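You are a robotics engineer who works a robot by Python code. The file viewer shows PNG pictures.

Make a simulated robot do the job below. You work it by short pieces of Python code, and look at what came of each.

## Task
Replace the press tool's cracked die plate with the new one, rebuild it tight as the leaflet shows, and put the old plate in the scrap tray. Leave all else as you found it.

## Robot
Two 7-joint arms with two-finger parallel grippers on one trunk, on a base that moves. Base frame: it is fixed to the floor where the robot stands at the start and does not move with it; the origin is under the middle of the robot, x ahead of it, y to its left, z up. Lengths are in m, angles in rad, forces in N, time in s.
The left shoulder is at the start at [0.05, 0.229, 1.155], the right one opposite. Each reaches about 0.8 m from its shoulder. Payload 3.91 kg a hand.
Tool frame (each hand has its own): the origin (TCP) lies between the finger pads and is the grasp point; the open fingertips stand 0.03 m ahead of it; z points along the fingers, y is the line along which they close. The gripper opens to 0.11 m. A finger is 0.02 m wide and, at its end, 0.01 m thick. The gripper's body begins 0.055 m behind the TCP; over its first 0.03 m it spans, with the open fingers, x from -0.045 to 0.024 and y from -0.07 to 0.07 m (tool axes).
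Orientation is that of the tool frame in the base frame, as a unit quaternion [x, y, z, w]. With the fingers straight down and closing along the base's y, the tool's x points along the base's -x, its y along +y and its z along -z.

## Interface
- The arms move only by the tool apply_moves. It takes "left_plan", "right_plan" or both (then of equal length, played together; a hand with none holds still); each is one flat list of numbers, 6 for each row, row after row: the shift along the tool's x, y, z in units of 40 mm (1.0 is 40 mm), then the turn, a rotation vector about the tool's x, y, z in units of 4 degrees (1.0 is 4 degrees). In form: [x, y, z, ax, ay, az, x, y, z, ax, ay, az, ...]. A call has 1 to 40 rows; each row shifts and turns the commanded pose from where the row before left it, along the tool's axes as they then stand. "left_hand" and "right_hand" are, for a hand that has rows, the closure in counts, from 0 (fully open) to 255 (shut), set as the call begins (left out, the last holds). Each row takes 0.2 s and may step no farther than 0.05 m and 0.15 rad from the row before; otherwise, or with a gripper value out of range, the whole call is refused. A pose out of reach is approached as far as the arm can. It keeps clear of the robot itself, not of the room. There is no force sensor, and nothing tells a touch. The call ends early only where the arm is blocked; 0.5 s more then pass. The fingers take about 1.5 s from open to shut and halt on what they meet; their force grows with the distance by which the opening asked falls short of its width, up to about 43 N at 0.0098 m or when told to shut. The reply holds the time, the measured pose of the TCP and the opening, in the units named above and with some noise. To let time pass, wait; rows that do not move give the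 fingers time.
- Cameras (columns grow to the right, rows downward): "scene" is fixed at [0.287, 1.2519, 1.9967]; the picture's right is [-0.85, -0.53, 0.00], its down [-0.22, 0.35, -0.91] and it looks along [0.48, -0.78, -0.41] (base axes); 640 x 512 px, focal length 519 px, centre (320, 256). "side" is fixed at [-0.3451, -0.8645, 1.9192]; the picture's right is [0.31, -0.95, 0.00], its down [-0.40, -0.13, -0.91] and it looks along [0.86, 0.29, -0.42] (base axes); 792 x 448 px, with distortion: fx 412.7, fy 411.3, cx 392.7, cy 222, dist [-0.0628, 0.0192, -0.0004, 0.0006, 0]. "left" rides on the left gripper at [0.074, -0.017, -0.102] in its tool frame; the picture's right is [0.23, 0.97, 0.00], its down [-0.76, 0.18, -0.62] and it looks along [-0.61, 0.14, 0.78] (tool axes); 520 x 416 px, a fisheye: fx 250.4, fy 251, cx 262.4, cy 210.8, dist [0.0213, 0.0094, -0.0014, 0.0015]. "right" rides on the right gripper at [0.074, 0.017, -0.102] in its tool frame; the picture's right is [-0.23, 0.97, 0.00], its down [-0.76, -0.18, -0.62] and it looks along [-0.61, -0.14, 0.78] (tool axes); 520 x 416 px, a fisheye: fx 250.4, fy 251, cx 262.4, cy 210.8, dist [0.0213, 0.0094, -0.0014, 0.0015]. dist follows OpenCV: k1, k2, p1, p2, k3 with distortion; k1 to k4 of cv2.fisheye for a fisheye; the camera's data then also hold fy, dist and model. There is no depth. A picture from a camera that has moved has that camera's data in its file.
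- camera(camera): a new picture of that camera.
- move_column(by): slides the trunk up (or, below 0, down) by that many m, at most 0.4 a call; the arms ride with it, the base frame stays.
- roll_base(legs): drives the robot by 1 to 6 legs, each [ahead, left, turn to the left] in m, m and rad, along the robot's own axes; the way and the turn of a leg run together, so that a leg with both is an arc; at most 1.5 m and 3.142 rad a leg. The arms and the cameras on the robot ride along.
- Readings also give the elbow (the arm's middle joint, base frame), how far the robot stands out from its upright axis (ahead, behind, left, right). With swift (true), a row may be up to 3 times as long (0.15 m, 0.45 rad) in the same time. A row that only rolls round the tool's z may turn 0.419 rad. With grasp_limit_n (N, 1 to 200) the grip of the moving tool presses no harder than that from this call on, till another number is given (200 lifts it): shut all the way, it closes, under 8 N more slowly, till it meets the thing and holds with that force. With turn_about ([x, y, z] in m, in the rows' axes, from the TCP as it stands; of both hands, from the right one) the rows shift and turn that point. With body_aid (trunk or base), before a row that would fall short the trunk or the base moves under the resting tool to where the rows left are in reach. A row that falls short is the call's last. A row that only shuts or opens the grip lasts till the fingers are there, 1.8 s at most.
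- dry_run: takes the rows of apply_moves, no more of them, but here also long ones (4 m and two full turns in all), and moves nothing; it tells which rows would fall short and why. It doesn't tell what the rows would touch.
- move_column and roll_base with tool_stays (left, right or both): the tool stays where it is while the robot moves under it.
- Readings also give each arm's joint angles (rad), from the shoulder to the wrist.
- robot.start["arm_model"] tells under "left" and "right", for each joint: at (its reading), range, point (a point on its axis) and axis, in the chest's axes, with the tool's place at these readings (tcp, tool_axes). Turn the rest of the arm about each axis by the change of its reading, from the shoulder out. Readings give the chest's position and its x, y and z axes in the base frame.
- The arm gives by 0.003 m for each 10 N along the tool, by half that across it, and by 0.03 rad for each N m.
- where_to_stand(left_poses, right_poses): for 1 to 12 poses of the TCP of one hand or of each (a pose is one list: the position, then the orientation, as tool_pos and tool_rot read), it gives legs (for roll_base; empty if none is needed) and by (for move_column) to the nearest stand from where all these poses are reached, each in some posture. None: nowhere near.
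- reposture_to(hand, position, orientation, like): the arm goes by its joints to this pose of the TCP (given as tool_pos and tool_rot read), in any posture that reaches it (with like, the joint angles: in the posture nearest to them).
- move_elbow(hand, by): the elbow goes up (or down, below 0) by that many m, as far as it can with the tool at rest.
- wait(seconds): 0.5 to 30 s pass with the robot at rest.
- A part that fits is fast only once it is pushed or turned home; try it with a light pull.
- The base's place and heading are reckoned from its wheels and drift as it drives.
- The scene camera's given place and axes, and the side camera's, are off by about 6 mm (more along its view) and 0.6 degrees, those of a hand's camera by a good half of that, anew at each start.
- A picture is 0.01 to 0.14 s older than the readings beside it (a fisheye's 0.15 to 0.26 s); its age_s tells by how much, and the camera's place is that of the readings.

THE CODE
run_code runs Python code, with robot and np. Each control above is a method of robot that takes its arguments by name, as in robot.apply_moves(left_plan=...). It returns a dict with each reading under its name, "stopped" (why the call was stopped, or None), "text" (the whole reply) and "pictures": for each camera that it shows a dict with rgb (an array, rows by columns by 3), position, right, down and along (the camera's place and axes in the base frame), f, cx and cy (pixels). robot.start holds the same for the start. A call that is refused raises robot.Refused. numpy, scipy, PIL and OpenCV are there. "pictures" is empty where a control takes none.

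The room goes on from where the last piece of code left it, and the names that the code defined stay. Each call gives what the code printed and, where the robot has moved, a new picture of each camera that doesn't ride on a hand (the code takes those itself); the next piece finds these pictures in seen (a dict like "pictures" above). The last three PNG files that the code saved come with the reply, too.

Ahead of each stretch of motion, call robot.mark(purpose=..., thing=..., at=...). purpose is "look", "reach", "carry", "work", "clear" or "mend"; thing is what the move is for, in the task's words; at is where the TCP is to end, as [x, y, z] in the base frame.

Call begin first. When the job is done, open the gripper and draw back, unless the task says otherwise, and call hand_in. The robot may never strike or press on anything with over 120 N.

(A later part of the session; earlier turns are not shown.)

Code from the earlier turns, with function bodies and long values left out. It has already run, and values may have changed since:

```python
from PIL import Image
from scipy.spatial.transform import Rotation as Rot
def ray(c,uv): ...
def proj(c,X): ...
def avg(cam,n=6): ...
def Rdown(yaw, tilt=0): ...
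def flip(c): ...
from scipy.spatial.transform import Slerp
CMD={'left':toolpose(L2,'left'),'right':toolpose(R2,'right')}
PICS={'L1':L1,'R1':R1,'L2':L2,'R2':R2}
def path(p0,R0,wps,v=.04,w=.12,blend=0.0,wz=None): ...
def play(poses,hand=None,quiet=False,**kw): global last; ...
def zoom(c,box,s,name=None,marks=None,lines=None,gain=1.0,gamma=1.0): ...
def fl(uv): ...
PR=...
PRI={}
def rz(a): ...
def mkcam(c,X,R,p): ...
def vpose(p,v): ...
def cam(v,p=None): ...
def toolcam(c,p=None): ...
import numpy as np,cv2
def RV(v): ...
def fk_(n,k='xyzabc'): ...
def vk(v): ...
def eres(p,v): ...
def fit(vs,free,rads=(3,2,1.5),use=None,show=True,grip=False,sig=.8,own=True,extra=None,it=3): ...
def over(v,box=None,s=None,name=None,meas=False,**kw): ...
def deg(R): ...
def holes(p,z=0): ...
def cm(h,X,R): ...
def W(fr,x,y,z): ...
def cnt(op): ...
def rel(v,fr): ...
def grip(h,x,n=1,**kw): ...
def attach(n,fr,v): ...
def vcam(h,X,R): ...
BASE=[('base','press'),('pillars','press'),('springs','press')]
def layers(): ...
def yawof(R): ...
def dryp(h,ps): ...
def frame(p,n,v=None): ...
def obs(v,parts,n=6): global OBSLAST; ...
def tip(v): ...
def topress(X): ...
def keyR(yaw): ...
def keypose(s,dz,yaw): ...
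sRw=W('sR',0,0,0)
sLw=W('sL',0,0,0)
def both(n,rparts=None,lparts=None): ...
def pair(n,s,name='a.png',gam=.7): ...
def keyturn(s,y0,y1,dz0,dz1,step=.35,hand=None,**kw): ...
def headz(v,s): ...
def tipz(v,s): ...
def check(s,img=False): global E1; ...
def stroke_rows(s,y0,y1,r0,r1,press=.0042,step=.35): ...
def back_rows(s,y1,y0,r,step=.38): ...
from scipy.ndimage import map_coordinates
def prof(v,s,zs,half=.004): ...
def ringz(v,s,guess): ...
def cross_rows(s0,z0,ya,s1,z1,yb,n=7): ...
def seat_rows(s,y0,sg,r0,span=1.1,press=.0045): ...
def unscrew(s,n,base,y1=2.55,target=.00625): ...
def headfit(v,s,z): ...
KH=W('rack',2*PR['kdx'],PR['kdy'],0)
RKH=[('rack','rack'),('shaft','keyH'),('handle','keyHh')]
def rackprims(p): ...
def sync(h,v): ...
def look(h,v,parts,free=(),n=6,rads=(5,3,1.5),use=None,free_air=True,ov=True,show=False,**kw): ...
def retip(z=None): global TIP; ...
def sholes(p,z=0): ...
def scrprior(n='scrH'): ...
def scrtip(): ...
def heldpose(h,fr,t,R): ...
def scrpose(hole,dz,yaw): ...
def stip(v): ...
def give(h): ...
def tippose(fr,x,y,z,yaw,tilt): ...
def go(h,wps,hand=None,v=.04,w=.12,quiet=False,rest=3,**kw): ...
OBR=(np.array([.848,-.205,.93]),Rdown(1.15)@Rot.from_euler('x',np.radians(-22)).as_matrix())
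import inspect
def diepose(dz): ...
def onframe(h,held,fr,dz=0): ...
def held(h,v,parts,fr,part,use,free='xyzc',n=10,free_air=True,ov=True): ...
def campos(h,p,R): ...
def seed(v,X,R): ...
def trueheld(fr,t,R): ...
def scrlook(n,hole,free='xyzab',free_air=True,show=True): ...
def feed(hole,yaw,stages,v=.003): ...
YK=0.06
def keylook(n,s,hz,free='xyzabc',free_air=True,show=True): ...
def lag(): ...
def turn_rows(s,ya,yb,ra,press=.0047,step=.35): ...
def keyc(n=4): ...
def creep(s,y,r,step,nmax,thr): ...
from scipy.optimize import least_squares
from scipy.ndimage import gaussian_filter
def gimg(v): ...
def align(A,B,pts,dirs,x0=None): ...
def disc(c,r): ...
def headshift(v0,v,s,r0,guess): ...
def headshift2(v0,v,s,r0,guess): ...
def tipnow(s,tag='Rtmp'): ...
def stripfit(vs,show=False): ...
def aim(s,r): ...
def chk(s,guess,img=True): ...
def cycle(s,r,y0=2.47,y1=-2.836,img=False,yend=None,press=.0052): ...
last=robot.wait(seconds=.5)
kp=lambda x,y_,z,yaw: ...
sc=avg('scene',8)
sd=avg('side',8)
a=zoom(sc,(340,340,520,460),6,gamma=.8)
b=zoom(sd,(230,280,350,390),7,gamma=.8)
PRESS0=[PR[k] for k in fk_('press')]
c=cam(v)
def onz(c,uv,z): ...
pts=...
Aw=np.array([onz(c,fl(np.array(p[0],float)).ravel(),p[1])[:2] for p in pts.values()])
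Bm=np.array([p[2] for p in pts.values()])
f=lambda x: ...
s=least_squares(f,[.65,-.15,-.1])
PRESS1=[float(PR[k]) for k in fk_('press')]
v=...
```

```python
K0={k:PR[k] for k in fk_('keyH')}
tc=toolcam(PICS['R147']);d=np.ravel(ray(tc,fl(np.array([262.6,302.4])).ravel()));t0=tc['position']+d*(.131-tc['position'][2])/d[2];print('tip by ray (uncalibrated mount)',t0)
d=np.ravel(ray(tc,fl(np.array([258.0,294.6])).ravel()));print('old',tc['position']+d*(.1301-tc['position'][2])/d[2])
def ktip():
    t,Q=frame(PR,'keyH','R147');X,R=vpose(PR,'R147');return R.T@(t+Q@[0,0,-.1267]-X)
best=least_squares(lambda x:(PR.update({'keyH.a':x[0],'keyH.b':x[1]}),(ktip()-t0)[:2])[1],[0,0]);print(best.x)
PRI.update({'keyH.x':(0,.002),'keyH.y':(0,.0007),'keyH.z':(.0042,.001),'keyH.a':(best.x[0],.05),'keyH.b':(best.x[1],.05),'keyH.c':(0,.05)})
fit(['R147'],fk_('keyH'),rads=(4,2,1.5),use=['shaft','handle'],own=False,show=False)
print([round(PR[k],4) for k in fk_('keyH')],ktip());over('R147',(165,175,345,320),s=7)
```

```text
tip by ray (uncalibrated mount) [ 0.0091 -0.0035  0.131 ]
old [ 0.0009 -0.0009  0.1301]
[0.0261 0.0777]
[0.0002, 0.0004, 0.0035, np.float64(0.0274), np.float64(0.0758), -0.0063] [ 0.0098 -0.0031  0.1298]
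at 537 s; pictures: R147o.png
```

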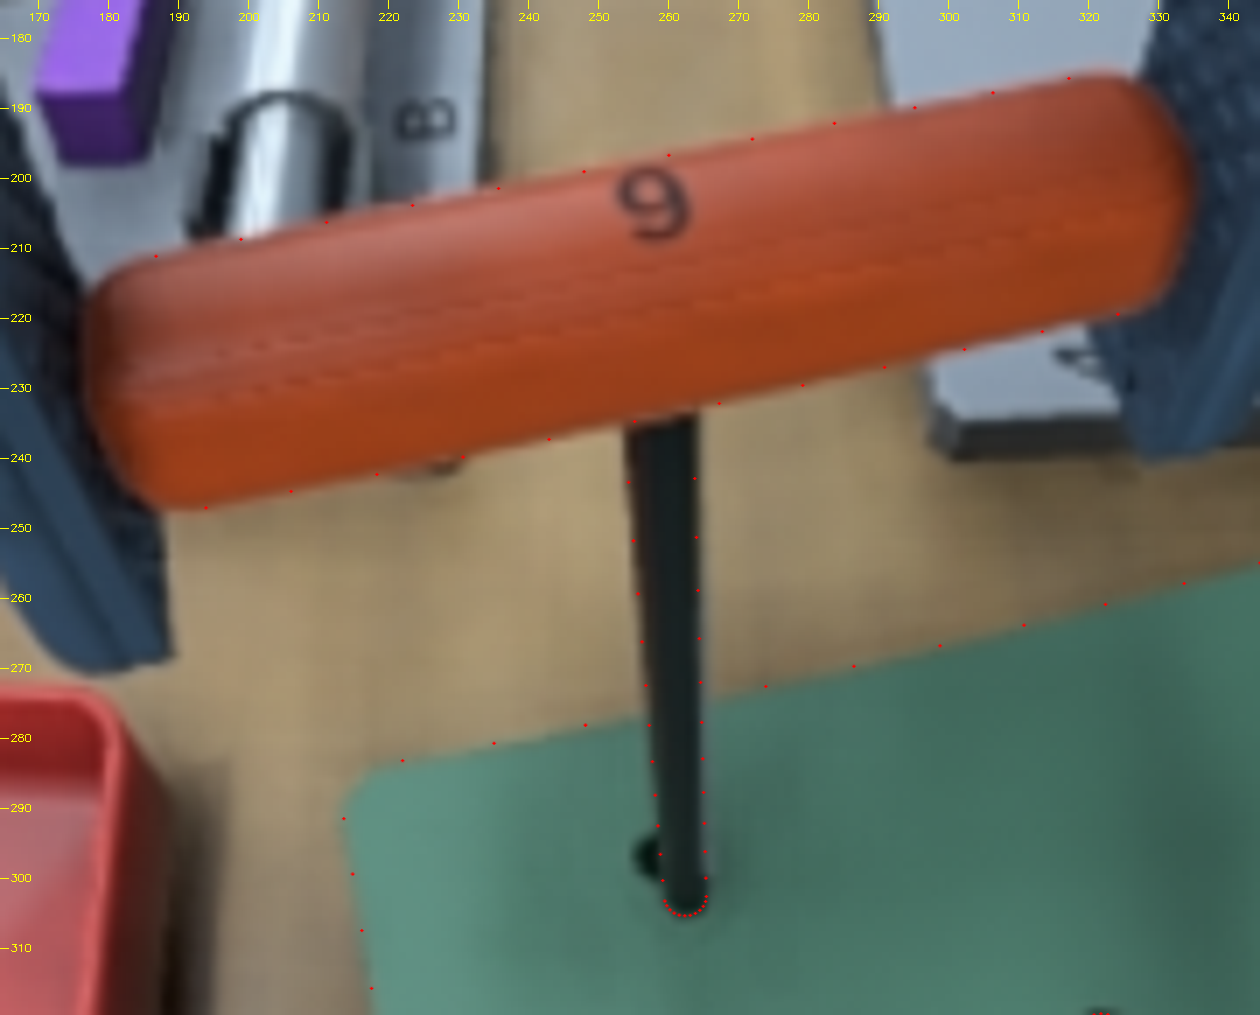

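```python
TIP=np.array([.0095,-.0032,.1299])
robot.mark(purpose='carry',thing='T-key',at=[float(x) for x in keypose(KH,-.0197,YK)[0]])
go('right',[keypose(KH,.003,YK)],v=.005,w=.03)
c=look('right','R148',RKH,use=['rack'],n=10,ov=False)
fit(['R148'],fk_('keyH'),rads=(3,2,1.5),use=['shaft','handle'],own=False,show=False)
t,Q=frame(PR,'keyH','R148');X,R=vpose(PR,'R148');print(R.T@(t+Q@[0,0,-.1267]-X),np.degrees(Q[:2,2]))
print('tip-hole',tipz('R148',KH).round(2))
u=np.round(fl(proj(cam('R148'),KH))).astype(int).ravel()
zoom(PICS['R148'],(u[0]-15,u[1]-15,u[0]+15,u[1]+15),24,'a.png',marks=[(proj(cam('R148'),np.array([KH])),(255,0,0)),(proj(cam('R148'),np.array([X+R@TIP])),(0,255,0))],gamma=.7,gain=1.3);
```

```text
right t 538.0 pos [ 1.1214 -0.099   1.0061] err mm [ 1.9  0.2 -0.6] deg [-0.25  0.04 -0.02] open 0.0832 q [ 1.28  1.03 -1.43  1.57 -1.8   1.47 -1.2 ] chest z 1.2793
R148 n 225 med 0.28 true [ 1.1204 -0.1     1.0061] true-cmd [ 0.89 -0.72 -0.6 ] [-0.25 -0.1  -0.02] corr [ 0.6 -0.1 -0.5  0.3 -1.8  0.1]
[ 0.0126 -0.0023  0.1296] [ 1.3419 -0.1137]
tip-hole [ 0.45 -0.83  2.58]
at 538 s; pictures: scene, side, a.png
```

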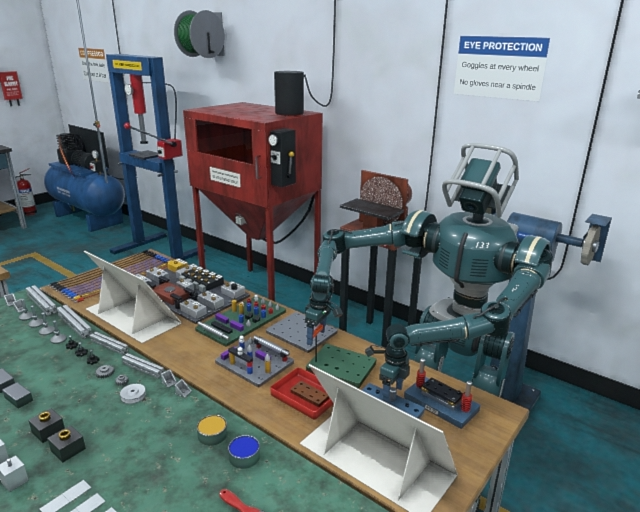

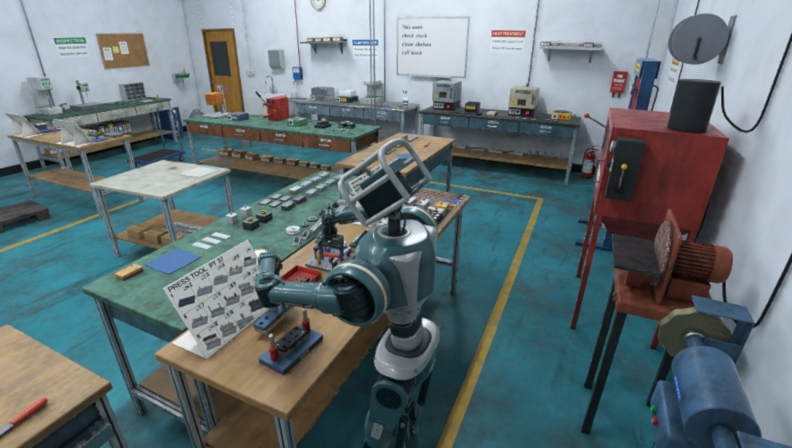

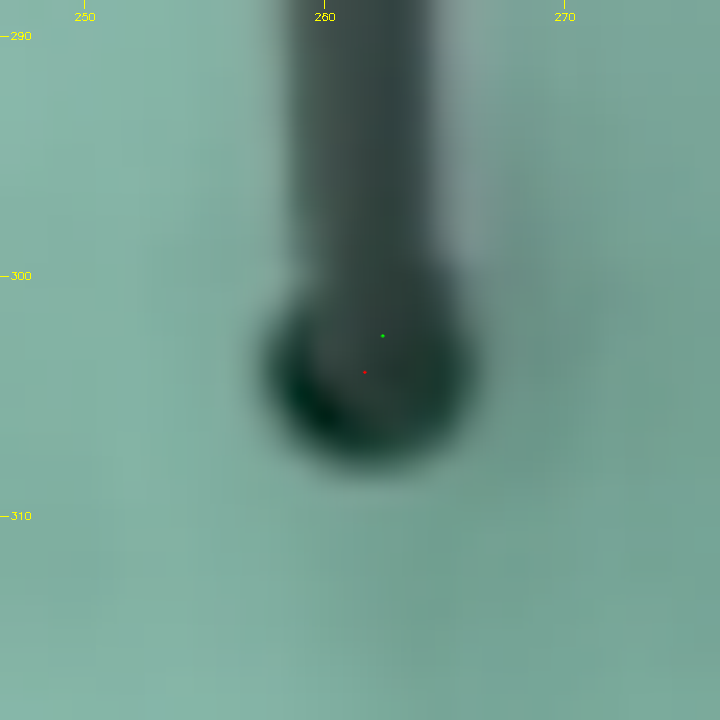

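```python
go('right',[keypose(KH,.0015,YK),keypose(KH,-.006,YK)],v=.003,w=.02,rest=1)
g=give('right');print(g)
if g<.003:
    go('right',[(*keypose(KH,-.017,YK),.005),(*keypose(KH,-.0202,YK),.003)],w=.02,rest=2);print(give('right'))
c=look('right','R149',RKH,use=['rack'],n=8,ov=False,free_air=False);print('tip-hole',tipz('R149',KH).round(2))
u=np.round(fl(proj(cam('R149'),KH))).astype(int).ravel()
zoom(PICS['R149'],(u[0]-25,u[1]-25,u[0]+25,u[1]+25),14,'a.png',gamma=.7,gain=1.3);
```

```text
right t 539.1 pos [ 1.1207 -0.1002  0.9967] err mm [ 0.6 -1.1 -1.1] deg [ 0.14  0.27 -0.02] open 0.0832 q [ 1.26  1.02 -1.43  1.56 -1.8   1.44 -1.2 ] chest z 1.2793
-0.0010962398105240911
right t 540.6 pos [ 1.121  -0.0988  0.9847] err mm [0.9 0.3 1.1] deg [ 0.26  0.16 -0.01] open 0.0832 q [ 1.24  1.02 -1.44  1.55 -1.82  1.42 -1.19] chest z 1.2794
0.0011037601894758886
R149 n 225 med 0.30 true [ 1.1202 -0.0996  0.9853] true-cmd [ 0.07 -0.49  1.72] [ 0.25  0.03 -0.13] corr [-0.3 -1.3 -1.3 -0.7  0.   0.9]
tip-hole [ -0.1    0.55 -18.25]
at 541 s; pictures: scene, side, a.png
```

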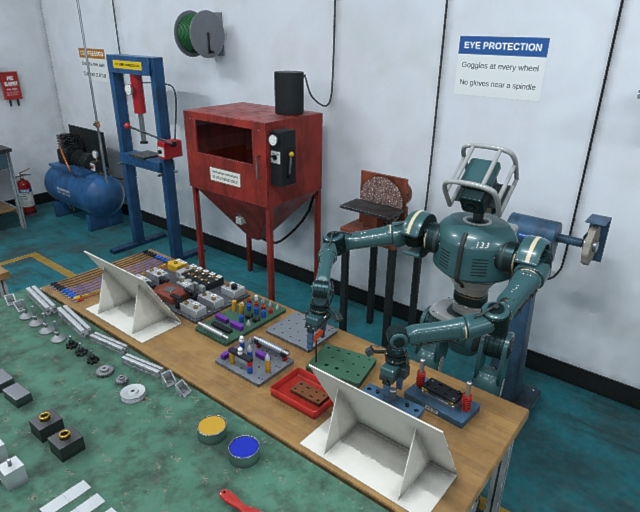

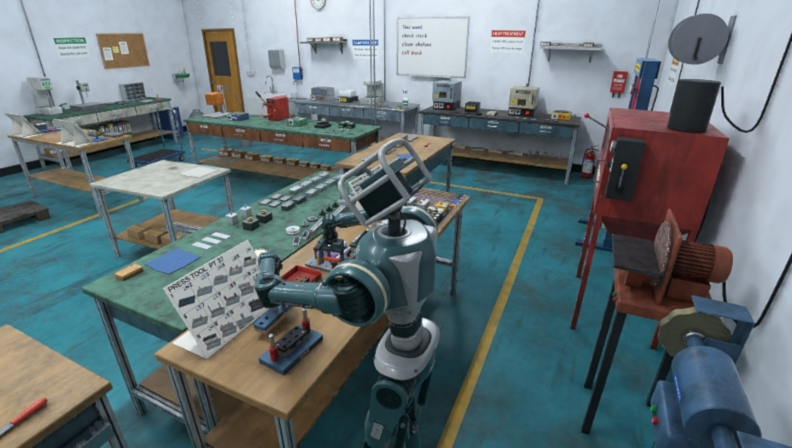

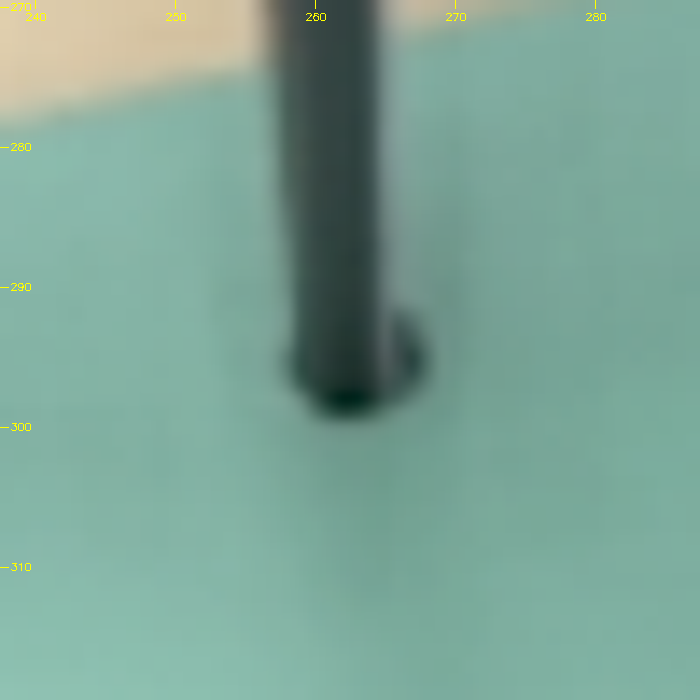

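```python
PC=PR['press.c'];print(OBR)
def preview(X,R):
    c=mkcam(PICS['R149'],X,R,PR)
    P_={'pilR':W('press',.0851,0,.1107),'pilR+30':W('press',.0851,0,.145),'pilL':W('press',-.0851,0,.1107),'punchFR':W('press',.0178,-.0139,.0375),'punchFL':W('press',-.0188,-.0139,.0375),'baseFR':W('press',.109,-.06,0),'baseFL':W('press',-.109,-.06,0)}
    print('cam',c['position'].round(3),topress(c['position']).round(3),{k:tuple(np.round(fl(proj(c,np.array([p]))).ravel()).astype(int).tolist()) for k,p in P_.items()})
for X,R in ((np.array([.87,-.24,.98]),Rdown(1.6,.35)@RV([-.3,0,0])),(np.array([.85,-.25,1.0]),Rdown(2.0,.7)),(np.array([.85,-.25,1.0]),Rdown(2.2,.8)),(np.array([.87,-.25,1.0]),Rdown(1.8,.6)@RV([-.3,0,0])),(np.array([.87,-.25,1.0]),Rdown(1.8,.6)@RV([.3,0,0]))):
    preview(X,R)
    dryp('right',path(*CMD['right'],[(CMD['right'][0]+[0,0,.06],None),(X,R)],.04,.13))
```

```text
(array([ 0.848, -0.205,  0.93 ]), array([[-0.4085, -0.8463, -0.3419],
       [-0.9128,  0.3787,  0.153 ],
       [-0.    ,  0.3746, -0.9272]]))
cam [ 0.886 -0.343  1.05 ] [ 0.261 -0.145  0.175] {'pilR': (117, 204), 'pilR+30': (95, 172), 'pilL': (42, 231), 'punchFR': (113, 273), 'punchFL': (95, 274), 'baseFR': (179, 331), 'baseFL': (65, 317)}
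16 every row is in reach
cam [ 0.884 -0.367  1.029] [ 0.264 -0.168  0.154] {'pilR': (179, 210), 'pilR+30': (172, 175), 'pilL': (100, 211), 'punchFR': (146, 273), 'punchFL': (129, 268), 'baseFR': (183, 345), 'baseFL': (82, 294)}
18 right hand would fall short: row 16, 17 (row 16: joint 4 at its end (1 is at the shoulder); short by 0.021 m and 0.122 rad; the last pose is in reach with the trunk moved by -0.3 m; with body_aid the robot looks for a place from which the rows are in reach)
cam [ 0.908 -0.36   1.017] [ 0.286 -0.156  0.142] {'pilR': (206, 216), 'pilR+30': (200, 183), 'pilL': (139, 218), 'punchFR': (176, 277), 'punchFL': (162, 272), 'baseFR': (199, 347), 'baseFL': (118, 294)}
20 right hand would fall short: row 17, 18 (row 17: joint 4 at its end (1 is at the shoulder); short by 0.009 m and 0.07 rad; the last pose is in reach with the trunk moved by -0.3 m; with body_aid the robot looks for a place from which the rows are in reach)
cam [ 0.909 -0.362  1.042] [ 0.288 -0.158  0.167] {'pilR': (167, 219), 'pilR+30': (152, 189), 'pilL': (100, 234), 'punchFR': (155, 282), 'punchFL': (140, 281), 'baseFR': (201, 342), 'baseFL': (105, 314)}
18 every row is in reach
cam [ 0.85  -0.369  1.033] [ 0.232 -0.178  0.158] {'pilR': (102, 187), 'pilR+30': (102, 148), 'pilL': (4, 173), 'punchFR': (51, 253), 'punchFL': (31, 245), 'baseFR': (97, 339), 'baseFL': (-28, 270)}
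16 every row is in reach
at 541 s; pictures: scene, side
```

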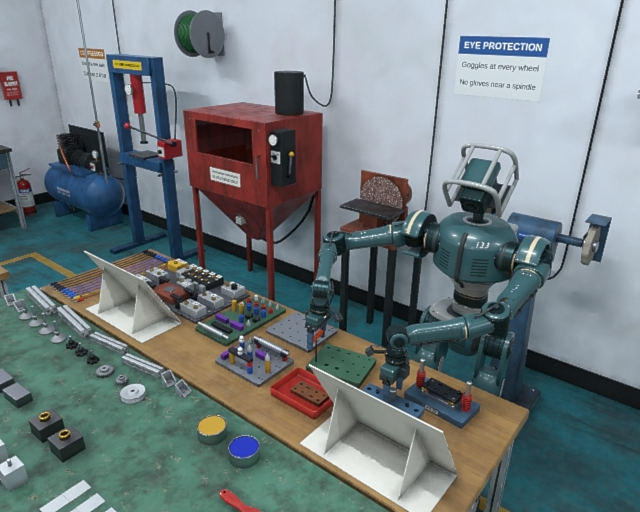

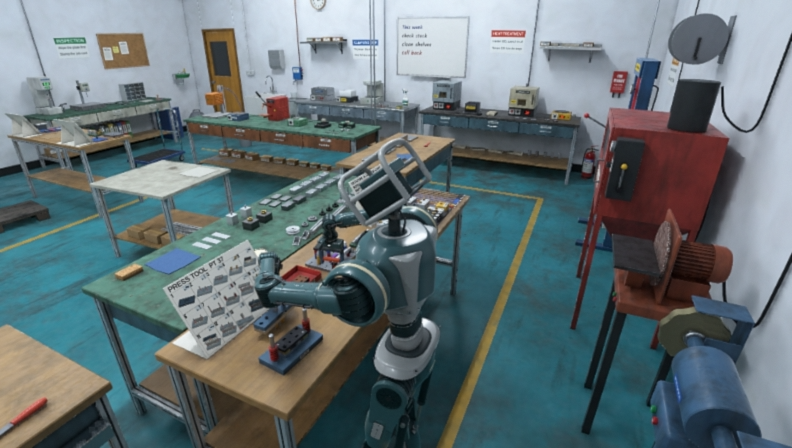

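```python
OB2=(np.array([.868,-.24,1.012]),Rdown(1.6,.35)@RV([-.3,0,0]));preview(*OB2)
robot.mark(purpose='clear',thing='T-key',at=[float(x) for x in OB2[0]])
q0,Q0=CMD['right']
play({'right':[(q0,Q0)]*3},{'right':cnt(.108)},quiet=True);print(last['right_opening'])
mid=Slerp([0,1],Rot.from_matrix([Q0,OB2[1]]))
wp=[(q0+[0.001,0,.025],Q0,.015),(q0+[0,0,.058],Q0),(q0+[-.05,-.025,.065],mid(.15).as_matrix()),(OB2[0]+[.02,.01,.005],mid(.95).as_matrix()),OB2]
psR=path(q0,Q0,wp,.035,.125)
sync('left','L147')
gT=cm('left',np.array([PR['topP.x'],PR['topP.y'],PR['topP.z']-.0098]),Rdown(np.pi+PR['topP.c']))
psL=path(*CMD['left'],[(gT[0]+[0,0,.035],gT[1],.008),(gT[0]+[0,0,.012],gT[1],.008),(gT[0],gT[1],.005)],.008,.02)
play({'right':psR[:5]},quiet=True)
robot.mark(purpose='reach',thing='top plate with punches',at=[float(x) for x in gT[0]])
n=max(len(psR)-5,len(psL))+3
play({'right':psR[5:]+[psR[-1]]*(n-len(psR)+5),'left':psL+[psL[-1]]*(n-len(psL))},{'right':cnt(.04)})
LOWN=BASE+[('olddie','old'),('strip','stN'),('head','sRh'),('head','sLh')]
PR['sRh.z']=PR['sLh.z']=.045
c=look('left','L150',[('top','topP')],use=['top'],n=8,ov=True);print(rel('L150','topP'))
c=look('right','R150',LOWN,use=['base','pillars','strip'],n=10,ov=True,rads=(8,5,3,1.5))
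```

```text
cam [ 0.884 -0.343  1.082] [ 0.259 -0.145  0.207] {'pilR': (138, 229), 'pilR+30': (117, 201), 'pilL': (57, 248), 'punchFR': (131, 290), 'punchFL': (113, 290), 'baseFR': (198, 344), 'baseFL': (81, 329)}
0.1076
right t 546.4 pos [ 0.868  -0.2392  1.011 ] err mm [ 0.   0.8 -1. ] deg [ 0.28 -0.1  -0.14] open 0.0401 q [ 1.17  1.02 -1.57  2.45 -2.24  1.14 -1.83] chest z 1.2769
left t 546.4 pos [ 0.7801 -0.0043  0.9038] err mm [-0.3  0.8 -0.2] deg [-0.    0.01  0.09] open 0.0746 q [ 1.23 -0.07 -1.59  0.73 -1.81  1.32 -0.74] chest z 1.2769
L150 n 114 med 0.40 true [ 0.7802 -0.0064  0.9036] true-cmd [-0.21 -1.3  -0.37] [-0.13  0.35  0.39] corr [ 0.4 -1.  -0.9 -1.6  2.   3.4]
(array([ -0.31,   0.82, -10.37]), array([  0.05,  -0.33, 179.77]))
R150 n 324 med 0.24 true [ 0.8691 -0.2403  1.0117] true-cmd [ 1.1  -0.32 -0.26] [ 0.27 -0.16 -0.03] corr [ 2.3 -1.3 -2.4 -1.1 -0.8  2.4]
at 546 s; pictures: scene, side, L150o.png, R150o.png
```

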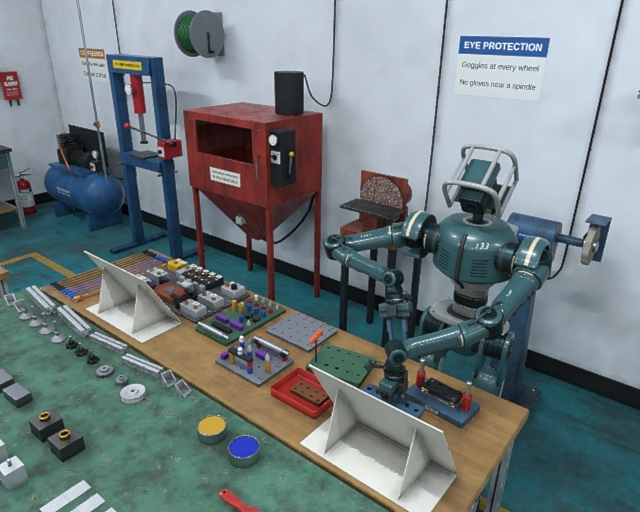

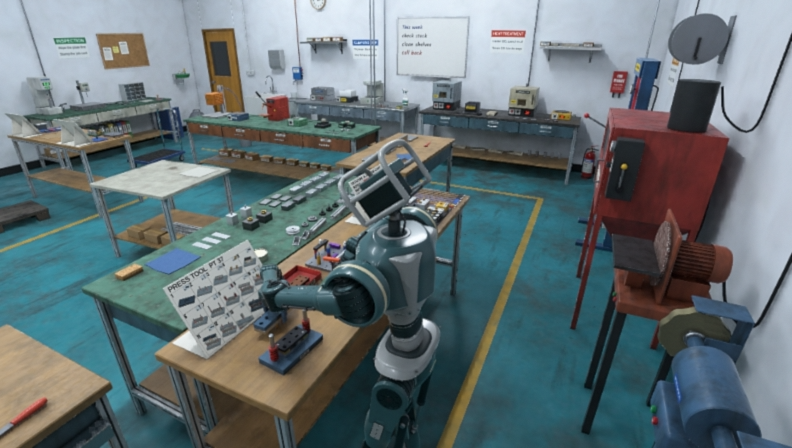

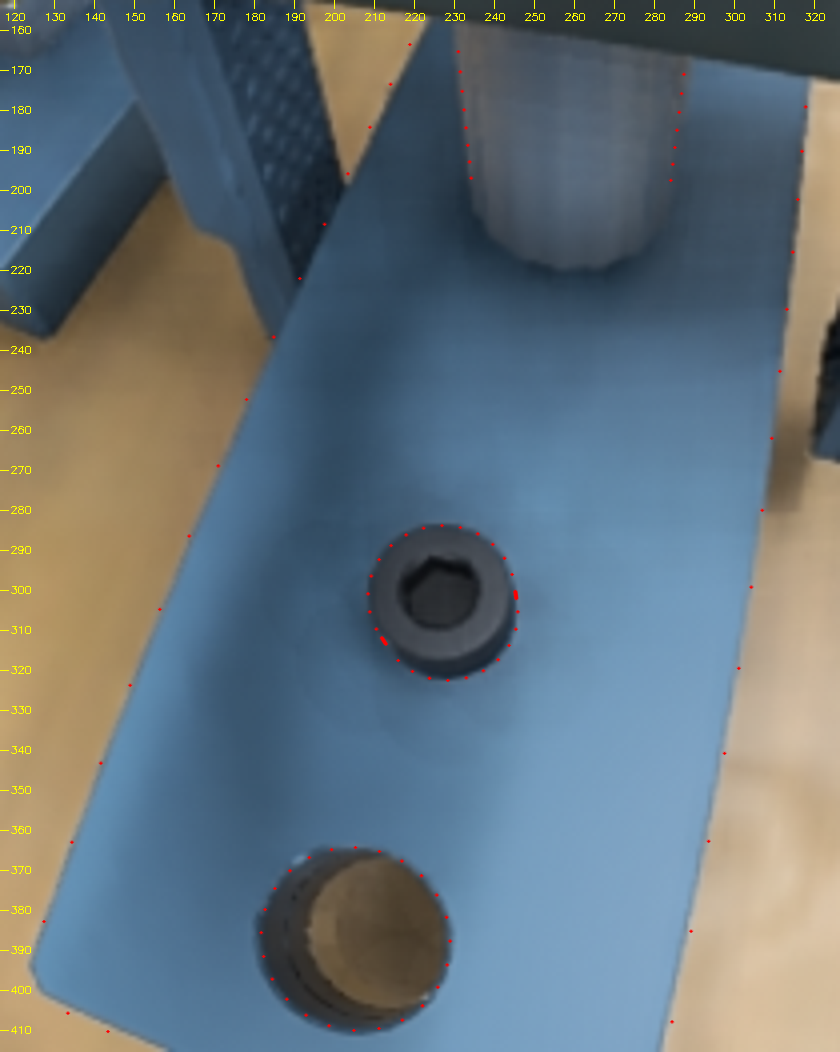

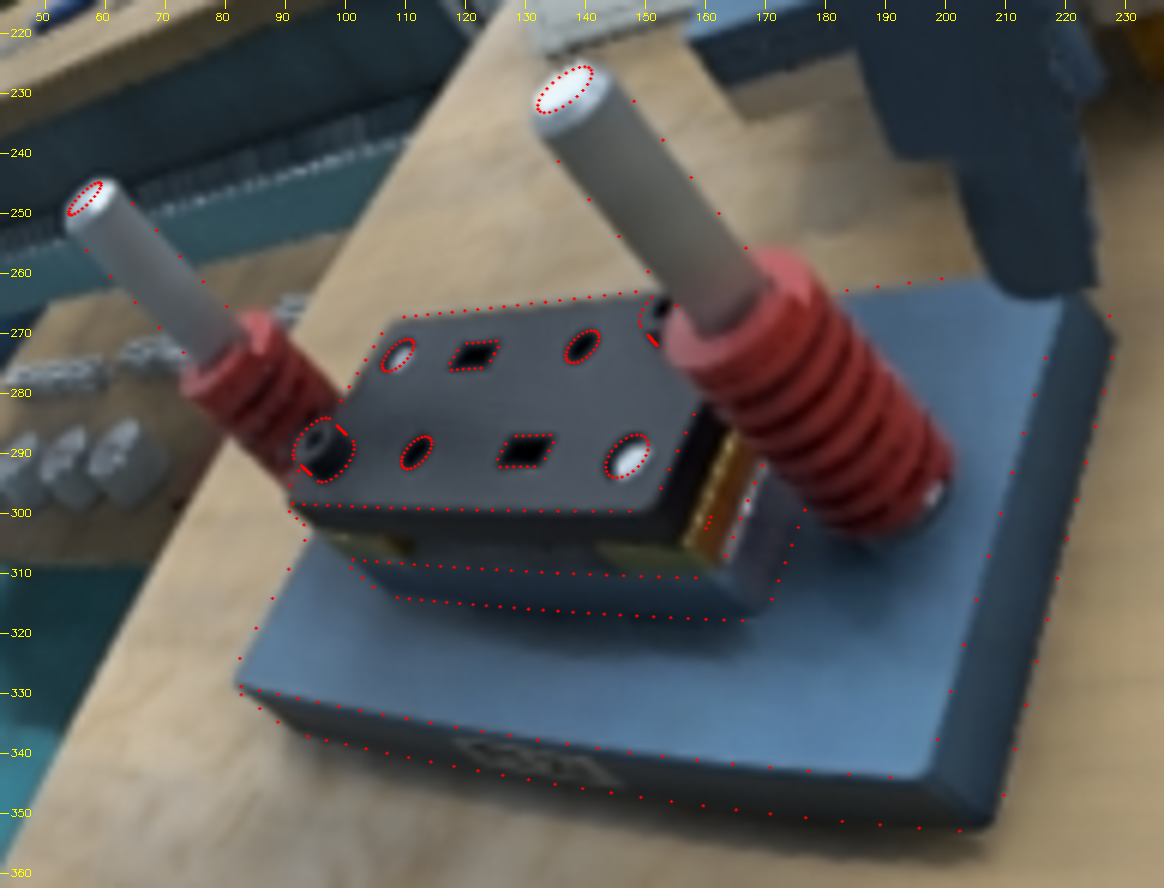

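```python
go('left',[cm('left',np.array([PR['topP.x'],PR['topP.y'],PR['topP.z']-.0102]),Rdown(np.pi+PR['topP.c']))],v=.003,w=.01,rest=0,quiet=True)
grip('left',255)
play({'left':[CMD['left']]*2},quiet=True)
c=look('left','L151',[('top','topP')],use=['top'],n=8,ov=False,free_air=False);print(rel('L151','topP'))
attach('topH','topP','L151');print([round(PR[k]*1e3,2) for k in fk_('topH')])
robot.mark(purpose='carry',thing='top plate with punches',at=[float(x) for x in W('press',0,0,.085)])
q0,Q0=CMD['left']
go('left',[(q0+[0,0,.012],Q0,.004),(q0+[0,0,.04],Q0,.008)],rest=3)
c=look('left','L152',BASE+[('top','topH')],use=['base','pillars'],n=8,ov=True,free_air=False)
```

```text
left t 548.2 pos [ 0.7795 -0.0063  0.903 ] err mm [-0.7 -0.6 -1.4] deg [-0.13 -0.33 -0.29] open 0.056 q [ 1.23 -0.06 -1.58  0.74 -1.81  1.32 -0.73] chest z 1.2769
L151 n 102 med 0.24 true [ 0.7809 -0.0068  0.9036] true-cmd [ 0.7  -1.1  -0.78] [-0.13 -0.24 -0.26] corr [-0.  -1.5 -1.2  0.1  1.8  1.3]
(array([  0.43,   0.46, -10.43]), array([ -0.02,   0.48, 179.5 ]))
[-0.34, 0.46, -10.43, 0.0, 0.0, 0.0]
left t 551.7 pos [ 0.7795 -0.0074  0.9451] err mm [-0.7 -1.7  0.7] deg [-0.47 -0.31 -0.4 ] open 0.056 q [ 1.29 -0.   -1.56  0.88 -1.78  1.4  -0.67] chest z 1.2756
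L152 n 72 med 0.31 true [ 0.7812 -0.0071  0.9459] true-cmd [ 1.   -1.39  1.54] [-0.5  -0.46  0.  ] corr [ 2.2  0.3  1.2 -0.8 -2.8  5. ]
at 552 s; pictures: scene, side, L152o.png
```

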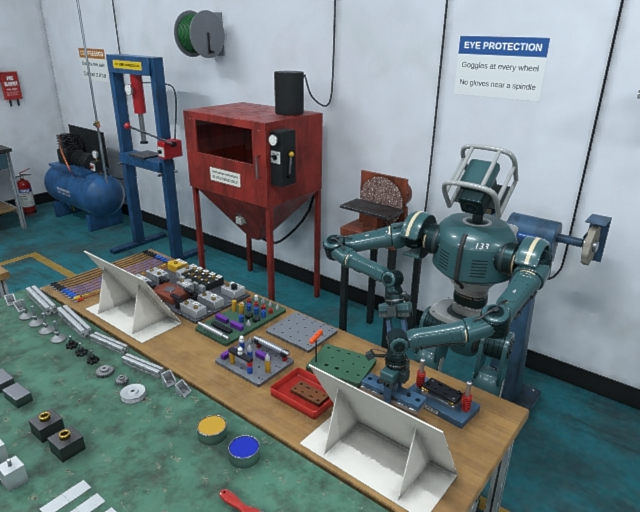

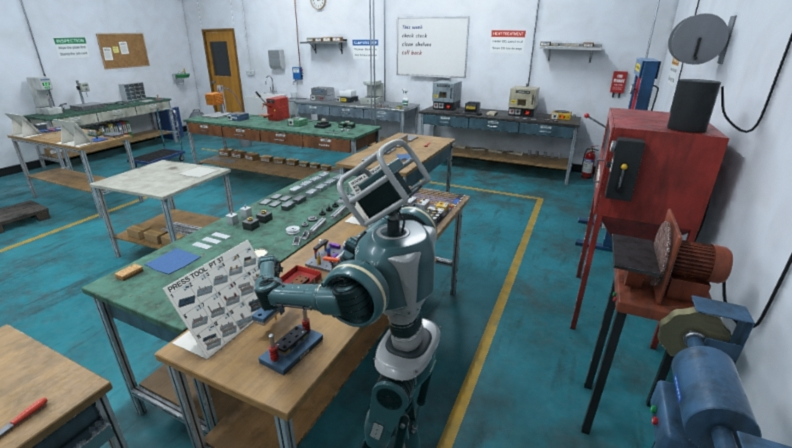

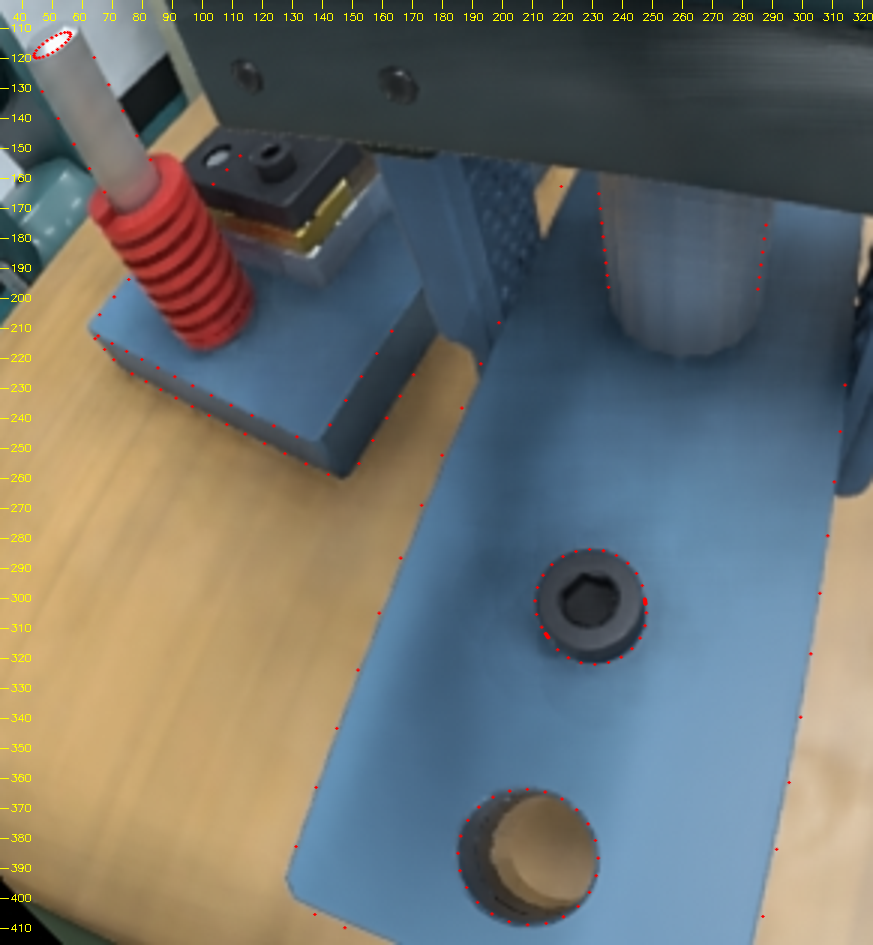

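```python
sync('left','L152')
def toppose(dz,dx=0,dy=0): return heldpose('left','topH',W('press',dx,dy,.0948+dz),rz(PC))
pf,Rf=toppose(.059)
q0,Q0=CMD['left'];mid=Slerp([0,1],Rot.from_matrix([Q0,Rf]))
wp=[(q0+[-.008,-.008,.045],mid(.1).as_matrix()),(np.array([.745,-.045,1.026]),mid(.4).as_matrix()),(pf+[.012,.018,.006],Rf),(pf,Rf,.01)]
ps=path(q0,Q0,wp,.018,.05);dryp('left',ps)
print(np.round([topress(p)*1e3 for p,R in ps]).tolist())
```

```text
15 every row is in reach
[[84.0, 159.0, 79.0], [81.0, 155.0, 96.0], [79.0, 151.0, 113.0], [73.0, 140.0, 126.0], [67.0, 129.0, 138.0], [60.0, 117.0, 150.0], [52.0, 102.0, 151.0], [43.0, 86.0, 150.0], [34.0, 71.0, 150.0], [26.0, 55.0, 149.0], [17.0, 39.0, 149.0], [9.0, 24.0, 148.0], [4.0, 13.0, 146.0], [0.0, 4.0, 144.0], [-1.0, -0.0, 142.0]]
at 552 s; pictures: scene, side
```

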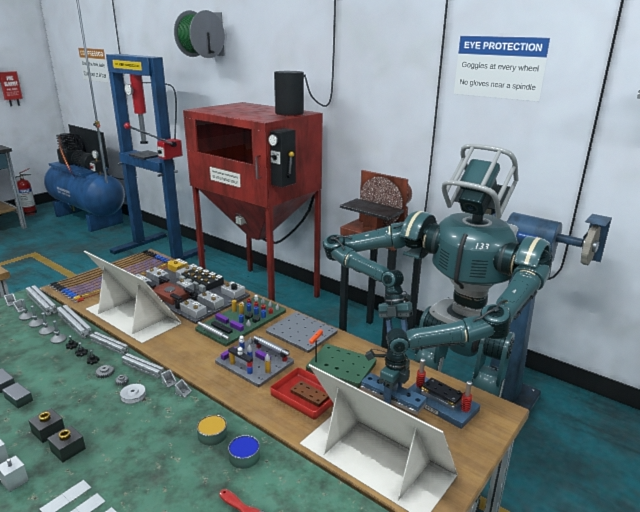

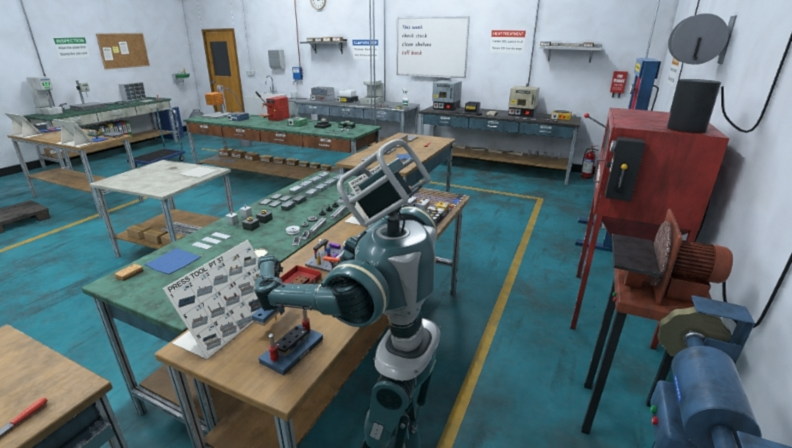

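```python
play({'left':ps+[ps[-1]]*3})
def toplook(n,free='',free_air=True,ov=True):
    look('right','R%d'%n,LOWN,use=['base','pillars','strip'],n=10,ov=False,rads=(3,1.5))
    look('left','L%d'%n,LOWN+[('top','topH')],use=['base','pillars'],n=10,ov=False,free_air=False)
    PICS['R%d'%n]['parts']=LOWN+[('top','topH@L%d'%n)]
    fit(['L%d'%n,'R%d'%n],fk_('topH',free) if free else [],rads=(5,3,2,1.5),use=['base','pillars','strip','top'],show=False)
    if free_air: sync('left','L%d'%n)
    t,Q=frame(PR,'topH','L%d'%n);print('top in press',(topress(t)*1e3).round(2),deg(rz(PC).T@Q).round(2),[round(PR[k]*1e3,2) for k in fk_('topH')])
    for sx in(-1,1): print('  hole',sx,(topress(t+Q@[sx*.08514,0,-.033])*1e3-[sx*85.14,0,110.7]).round(2))
    if ov: over('L%d'%n);over('R%d'%n)
for k in 'xyz': PRI['topH.'+k]=(PR['topH.'+k],.0007)
for k in 'abc': PRI['topH.'+k]=(0,.008)
toplook(153,'xyzabc')
```

```text
left t 556.2 pos [ 0.662  -0.1439  1.0163] err mm [ 1.6  1.9 -1.1] deg [0.47 0.   0.14] open 0.056 q [ 1.36  0.58 -1.56  1.94 -1.78  1.53 -0.33] chest z 1.2764
R153 n 292 med 0.25 true [ 0.8693 -0.2386  1.0118] true-cmd [ 1.91  0.52 -0.78] [-0.19 -0.05  0.03] corr [ 1.9 -1.5 -0.6 -0.4 -1.5  3.5]
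L153 n 17 med 0.16 true [ 0.6599 -0.1444  1.0159] true-cmd [-0.45  1.4  -1.52] [ 0.41 -0.05  0.23] corr [ 0.1  0.4  0.1  1.  -0.4  1. ]
top in press [ -1.06   1.28 149.97] [ 0.69  0.36 -0.17] [-0.33, 0.31, -10.45, 6.68, -0.02, 1.95]
  hole -1 [-1.27  1.93  6.81]
  hole 1 [-1.27  1.43  5.73]
at 556 s; pictures: scene, side, L153o.png, R153o.png
```

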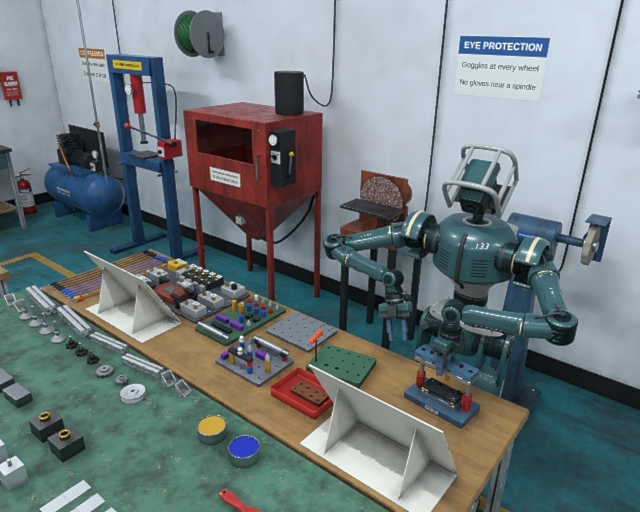

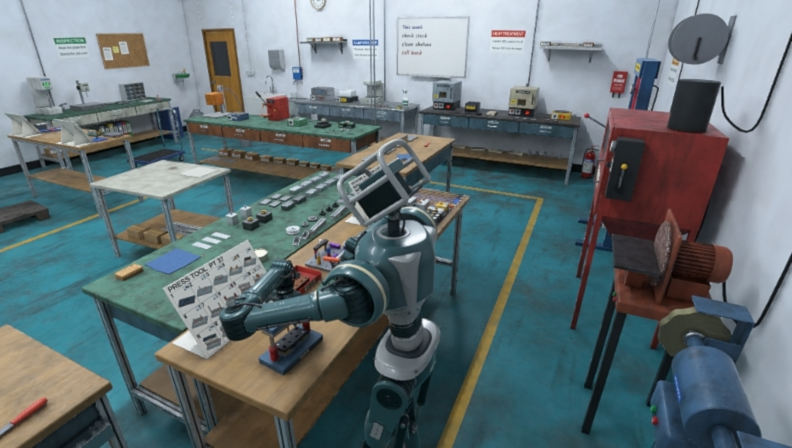

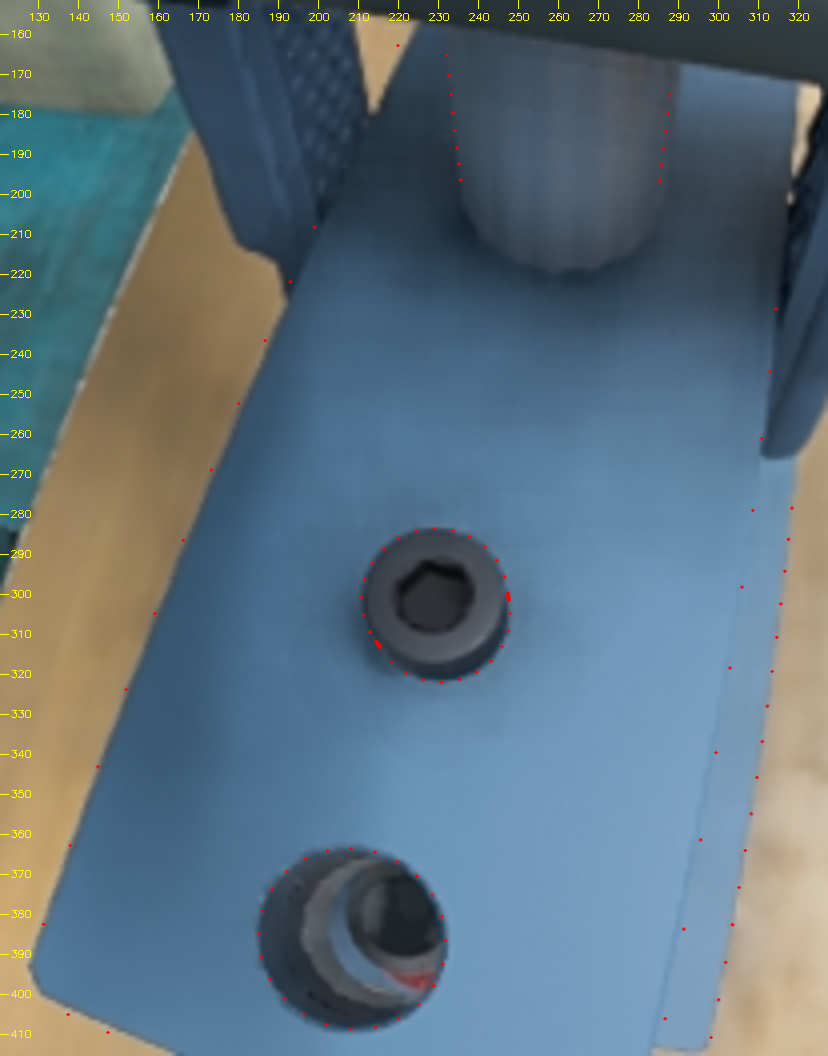

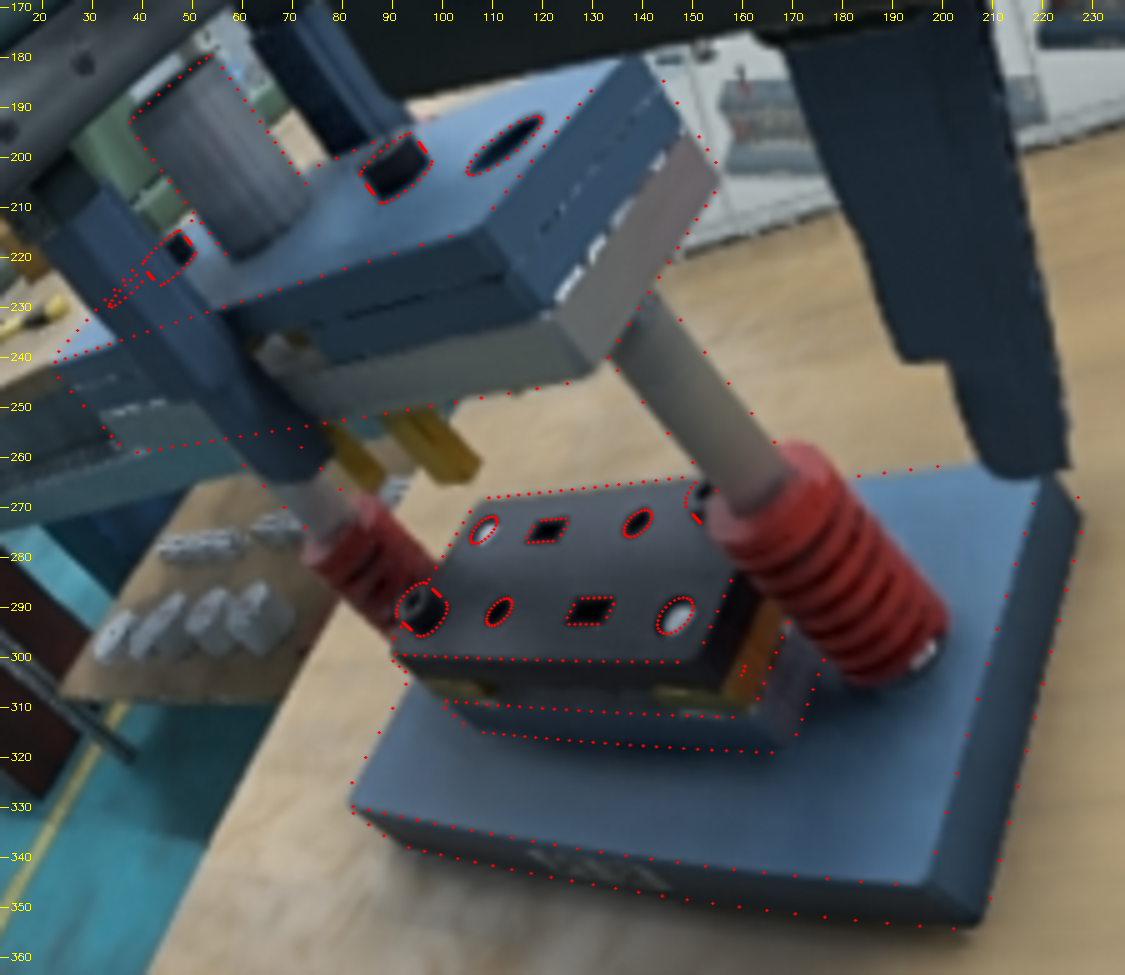

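```python
def holeview(v,name='a.png'):
    c=cam(v);t,Q=frame(PR,'topH',v);a=np.linspace(0,2*np.pi,40)
    circ=lambda o,R_,r:np.array([o+R_@[r*np.cos(x),r*np.sin(x),0] for x in a])
    Qp=rz(PC)
    marks=[(proj(c,circ(W('press',.08514,0,.1107),Qp,.0053)),(0,255,0)),(proj(c,circ(W('press',.08514,0,.1081),Qp,.00787)),(0,255,255)),(proj(c,circ(t+Q@[.08514,0,-.033],Q,.0083)),(255,255,0)),(proj(c,circ(t+Q@[.08514,0,0],Q,.0083)),(255,0,0))]
    im=np.hstack([zoom(PICS[v],(180,355,240,415),12,marks=m,gamma=.7,gain=1.4) for m in (None,marks)]);Image.fromarray(im).save(name)
holeview('L153')
```

```text
at 556 s; pictures: a.png
```

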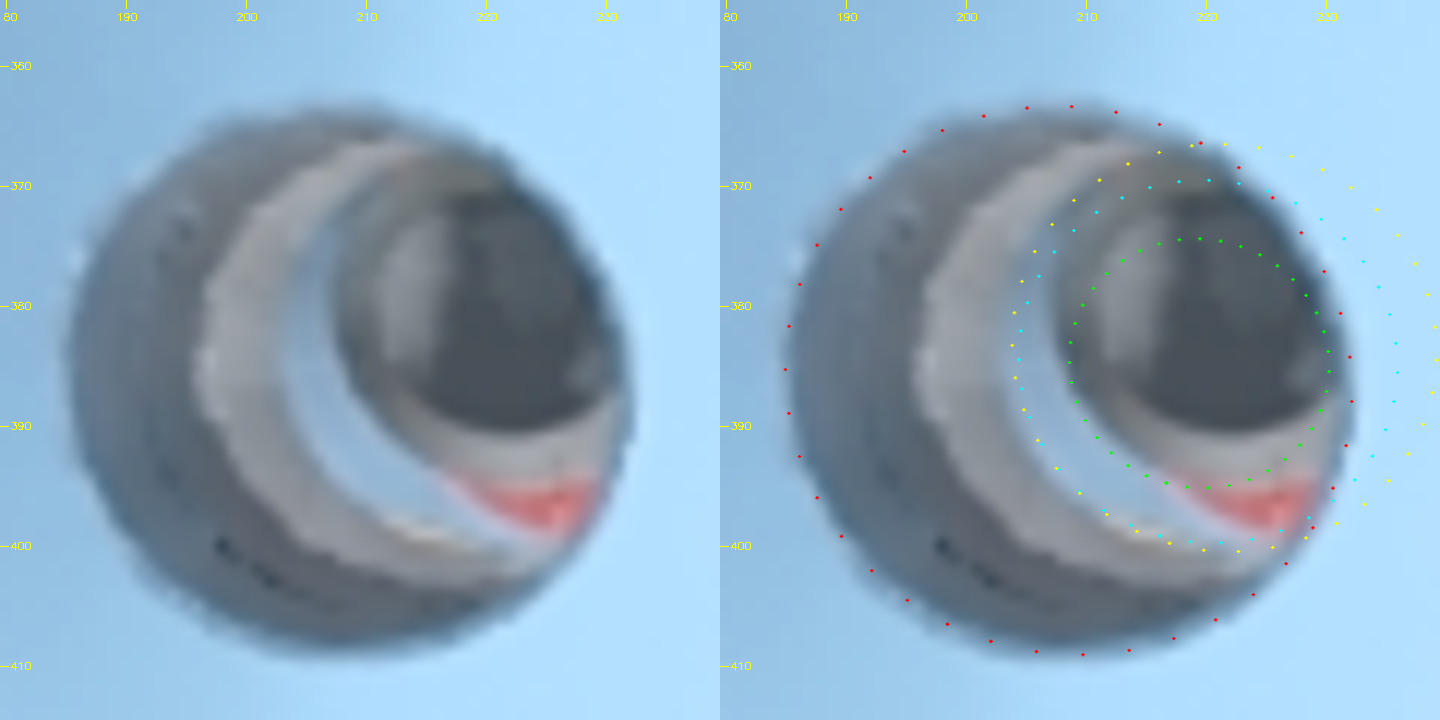

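```python
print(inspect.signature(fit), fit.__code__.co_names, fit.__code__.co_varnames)
def pillarpx(v,guess,r0=10.3):
    g=gaussian_filter(flip(PICS[v]).astype(float).mean(2),.6);best=None
    an=np.radians(np.r_[60:125:6])  # lower arc, flipped image
    an2=np.radians(np.r_[150:290:10])
    def score(x):
        s=0
        for A_,w in ((an,1),(an2,.6)):
            d=np.c_[np.cos(A_),np.sin(A_)*.97];p1=x[:2]+d*(x[2]-.8);p2=x[:2]+d*(x[2]+.8)
            s+=w*np.abs(map_coordinates(g,[p2[:,1],p2[:,0]],order=1)-map_coordinates(g,[p1[:,1],p1[:,0]],order=1)).mean()
        return s
    c=[(score(np.array([guess[0]+a,guess[1]+b,r0])),a,b) for a in np.arange(-2,2.01,.2) for b in np.arange(-2,2.01,.2)]
    s,a,b=max(c);return np.array([guess[0]+a,guess[1]+b])
uv=pillarpx('L153',(221.4,380.5));print(uv)
def sight(v,uv):
    c=cam(v);p=onz(c,fl(np.array(uv,float)).ravel(),W('press',0,0,.1107)[2]);return p-W('press',.08514,0,.1107)
d=sight('L153',uv);print('pillar seen - model (press axes, mm)',rz(PC).T@d*1e3)
```

```text
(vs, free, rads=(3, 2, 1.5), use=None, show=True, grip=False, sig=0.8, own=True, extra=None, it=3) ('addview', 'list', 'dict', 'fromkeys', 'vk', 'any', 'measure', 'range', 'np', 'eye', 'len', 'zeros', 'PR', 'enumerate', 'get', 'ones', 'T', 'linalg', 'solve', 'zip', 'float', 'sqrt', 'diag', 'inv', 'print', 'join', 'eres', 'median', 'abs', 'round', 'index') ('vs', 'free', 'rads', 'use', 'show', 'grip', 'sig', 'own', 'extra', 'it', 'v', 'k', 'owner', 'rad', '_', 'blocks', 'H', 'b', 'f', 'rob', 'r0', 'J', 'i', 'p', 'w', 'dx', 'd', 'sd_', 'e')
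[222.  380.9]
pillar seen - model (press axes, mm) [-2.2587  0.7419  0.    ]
at 556 s; pictures: none, as the robot has not moved
```

```python
def refit(n,uv,free='',free_air=True,ov=True):
    v='L%d'%n;tgt=fl(np.array(uv,float)).ravel()
    ex=lambda p:(proj(cam(v,p),np.array([W('press',.08514,0,.1107)]))[0]-tgt)/.15
    d=sight(v,uv)
    for k,x in zip(vk(v)[:2],d[:2]): PR[k]-=float(x)
    fit([v,'R%d'%n],fk_('topH',free) if free else [],rads=(3,2,1.5),use=['base','pillars','strip','top'],show=False,extra=ex)
    print('left over',(rz(PC).T@sight(v,uv)*1e3).round(2))
    if free_air: sync('left',v)
    t,Q=frame(PR,'topH',v);print('top in press',(topress(t)*1e3).round(2),deg(rz(PC).T@Q).round(2),[round(PR[k]*1e3,2) for k in fk_('topH')],[round(PR[k]*1e3,2) for k in vk(v)])
    for sx in(-1,1): print('  hole',sx,(topress(t+Q@[sx*.08514,0,-.033])*1e3-[sx*85.14,0,110.7]).round(2))
    if ov: holeview(v);over('R%d'%n)
refit(153,uv,'xyzabc')
```

```text
left over [-0.03 -0.    0.  ]
top in press [  1.01   0.58 150.49] [ 0.81  0.3  -0.25] [-0.36, 0.3, -10.46, 5.93, -1.42, 2.53] [3.59, -0.38, -0.76, 1.87, -0.97, 0.89]
  hole -1 [0.84 1.42 7.24]
  hole 1 [0.83 0.68 6.34]
at 556 s; pictures: a.png, R153o.png
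```

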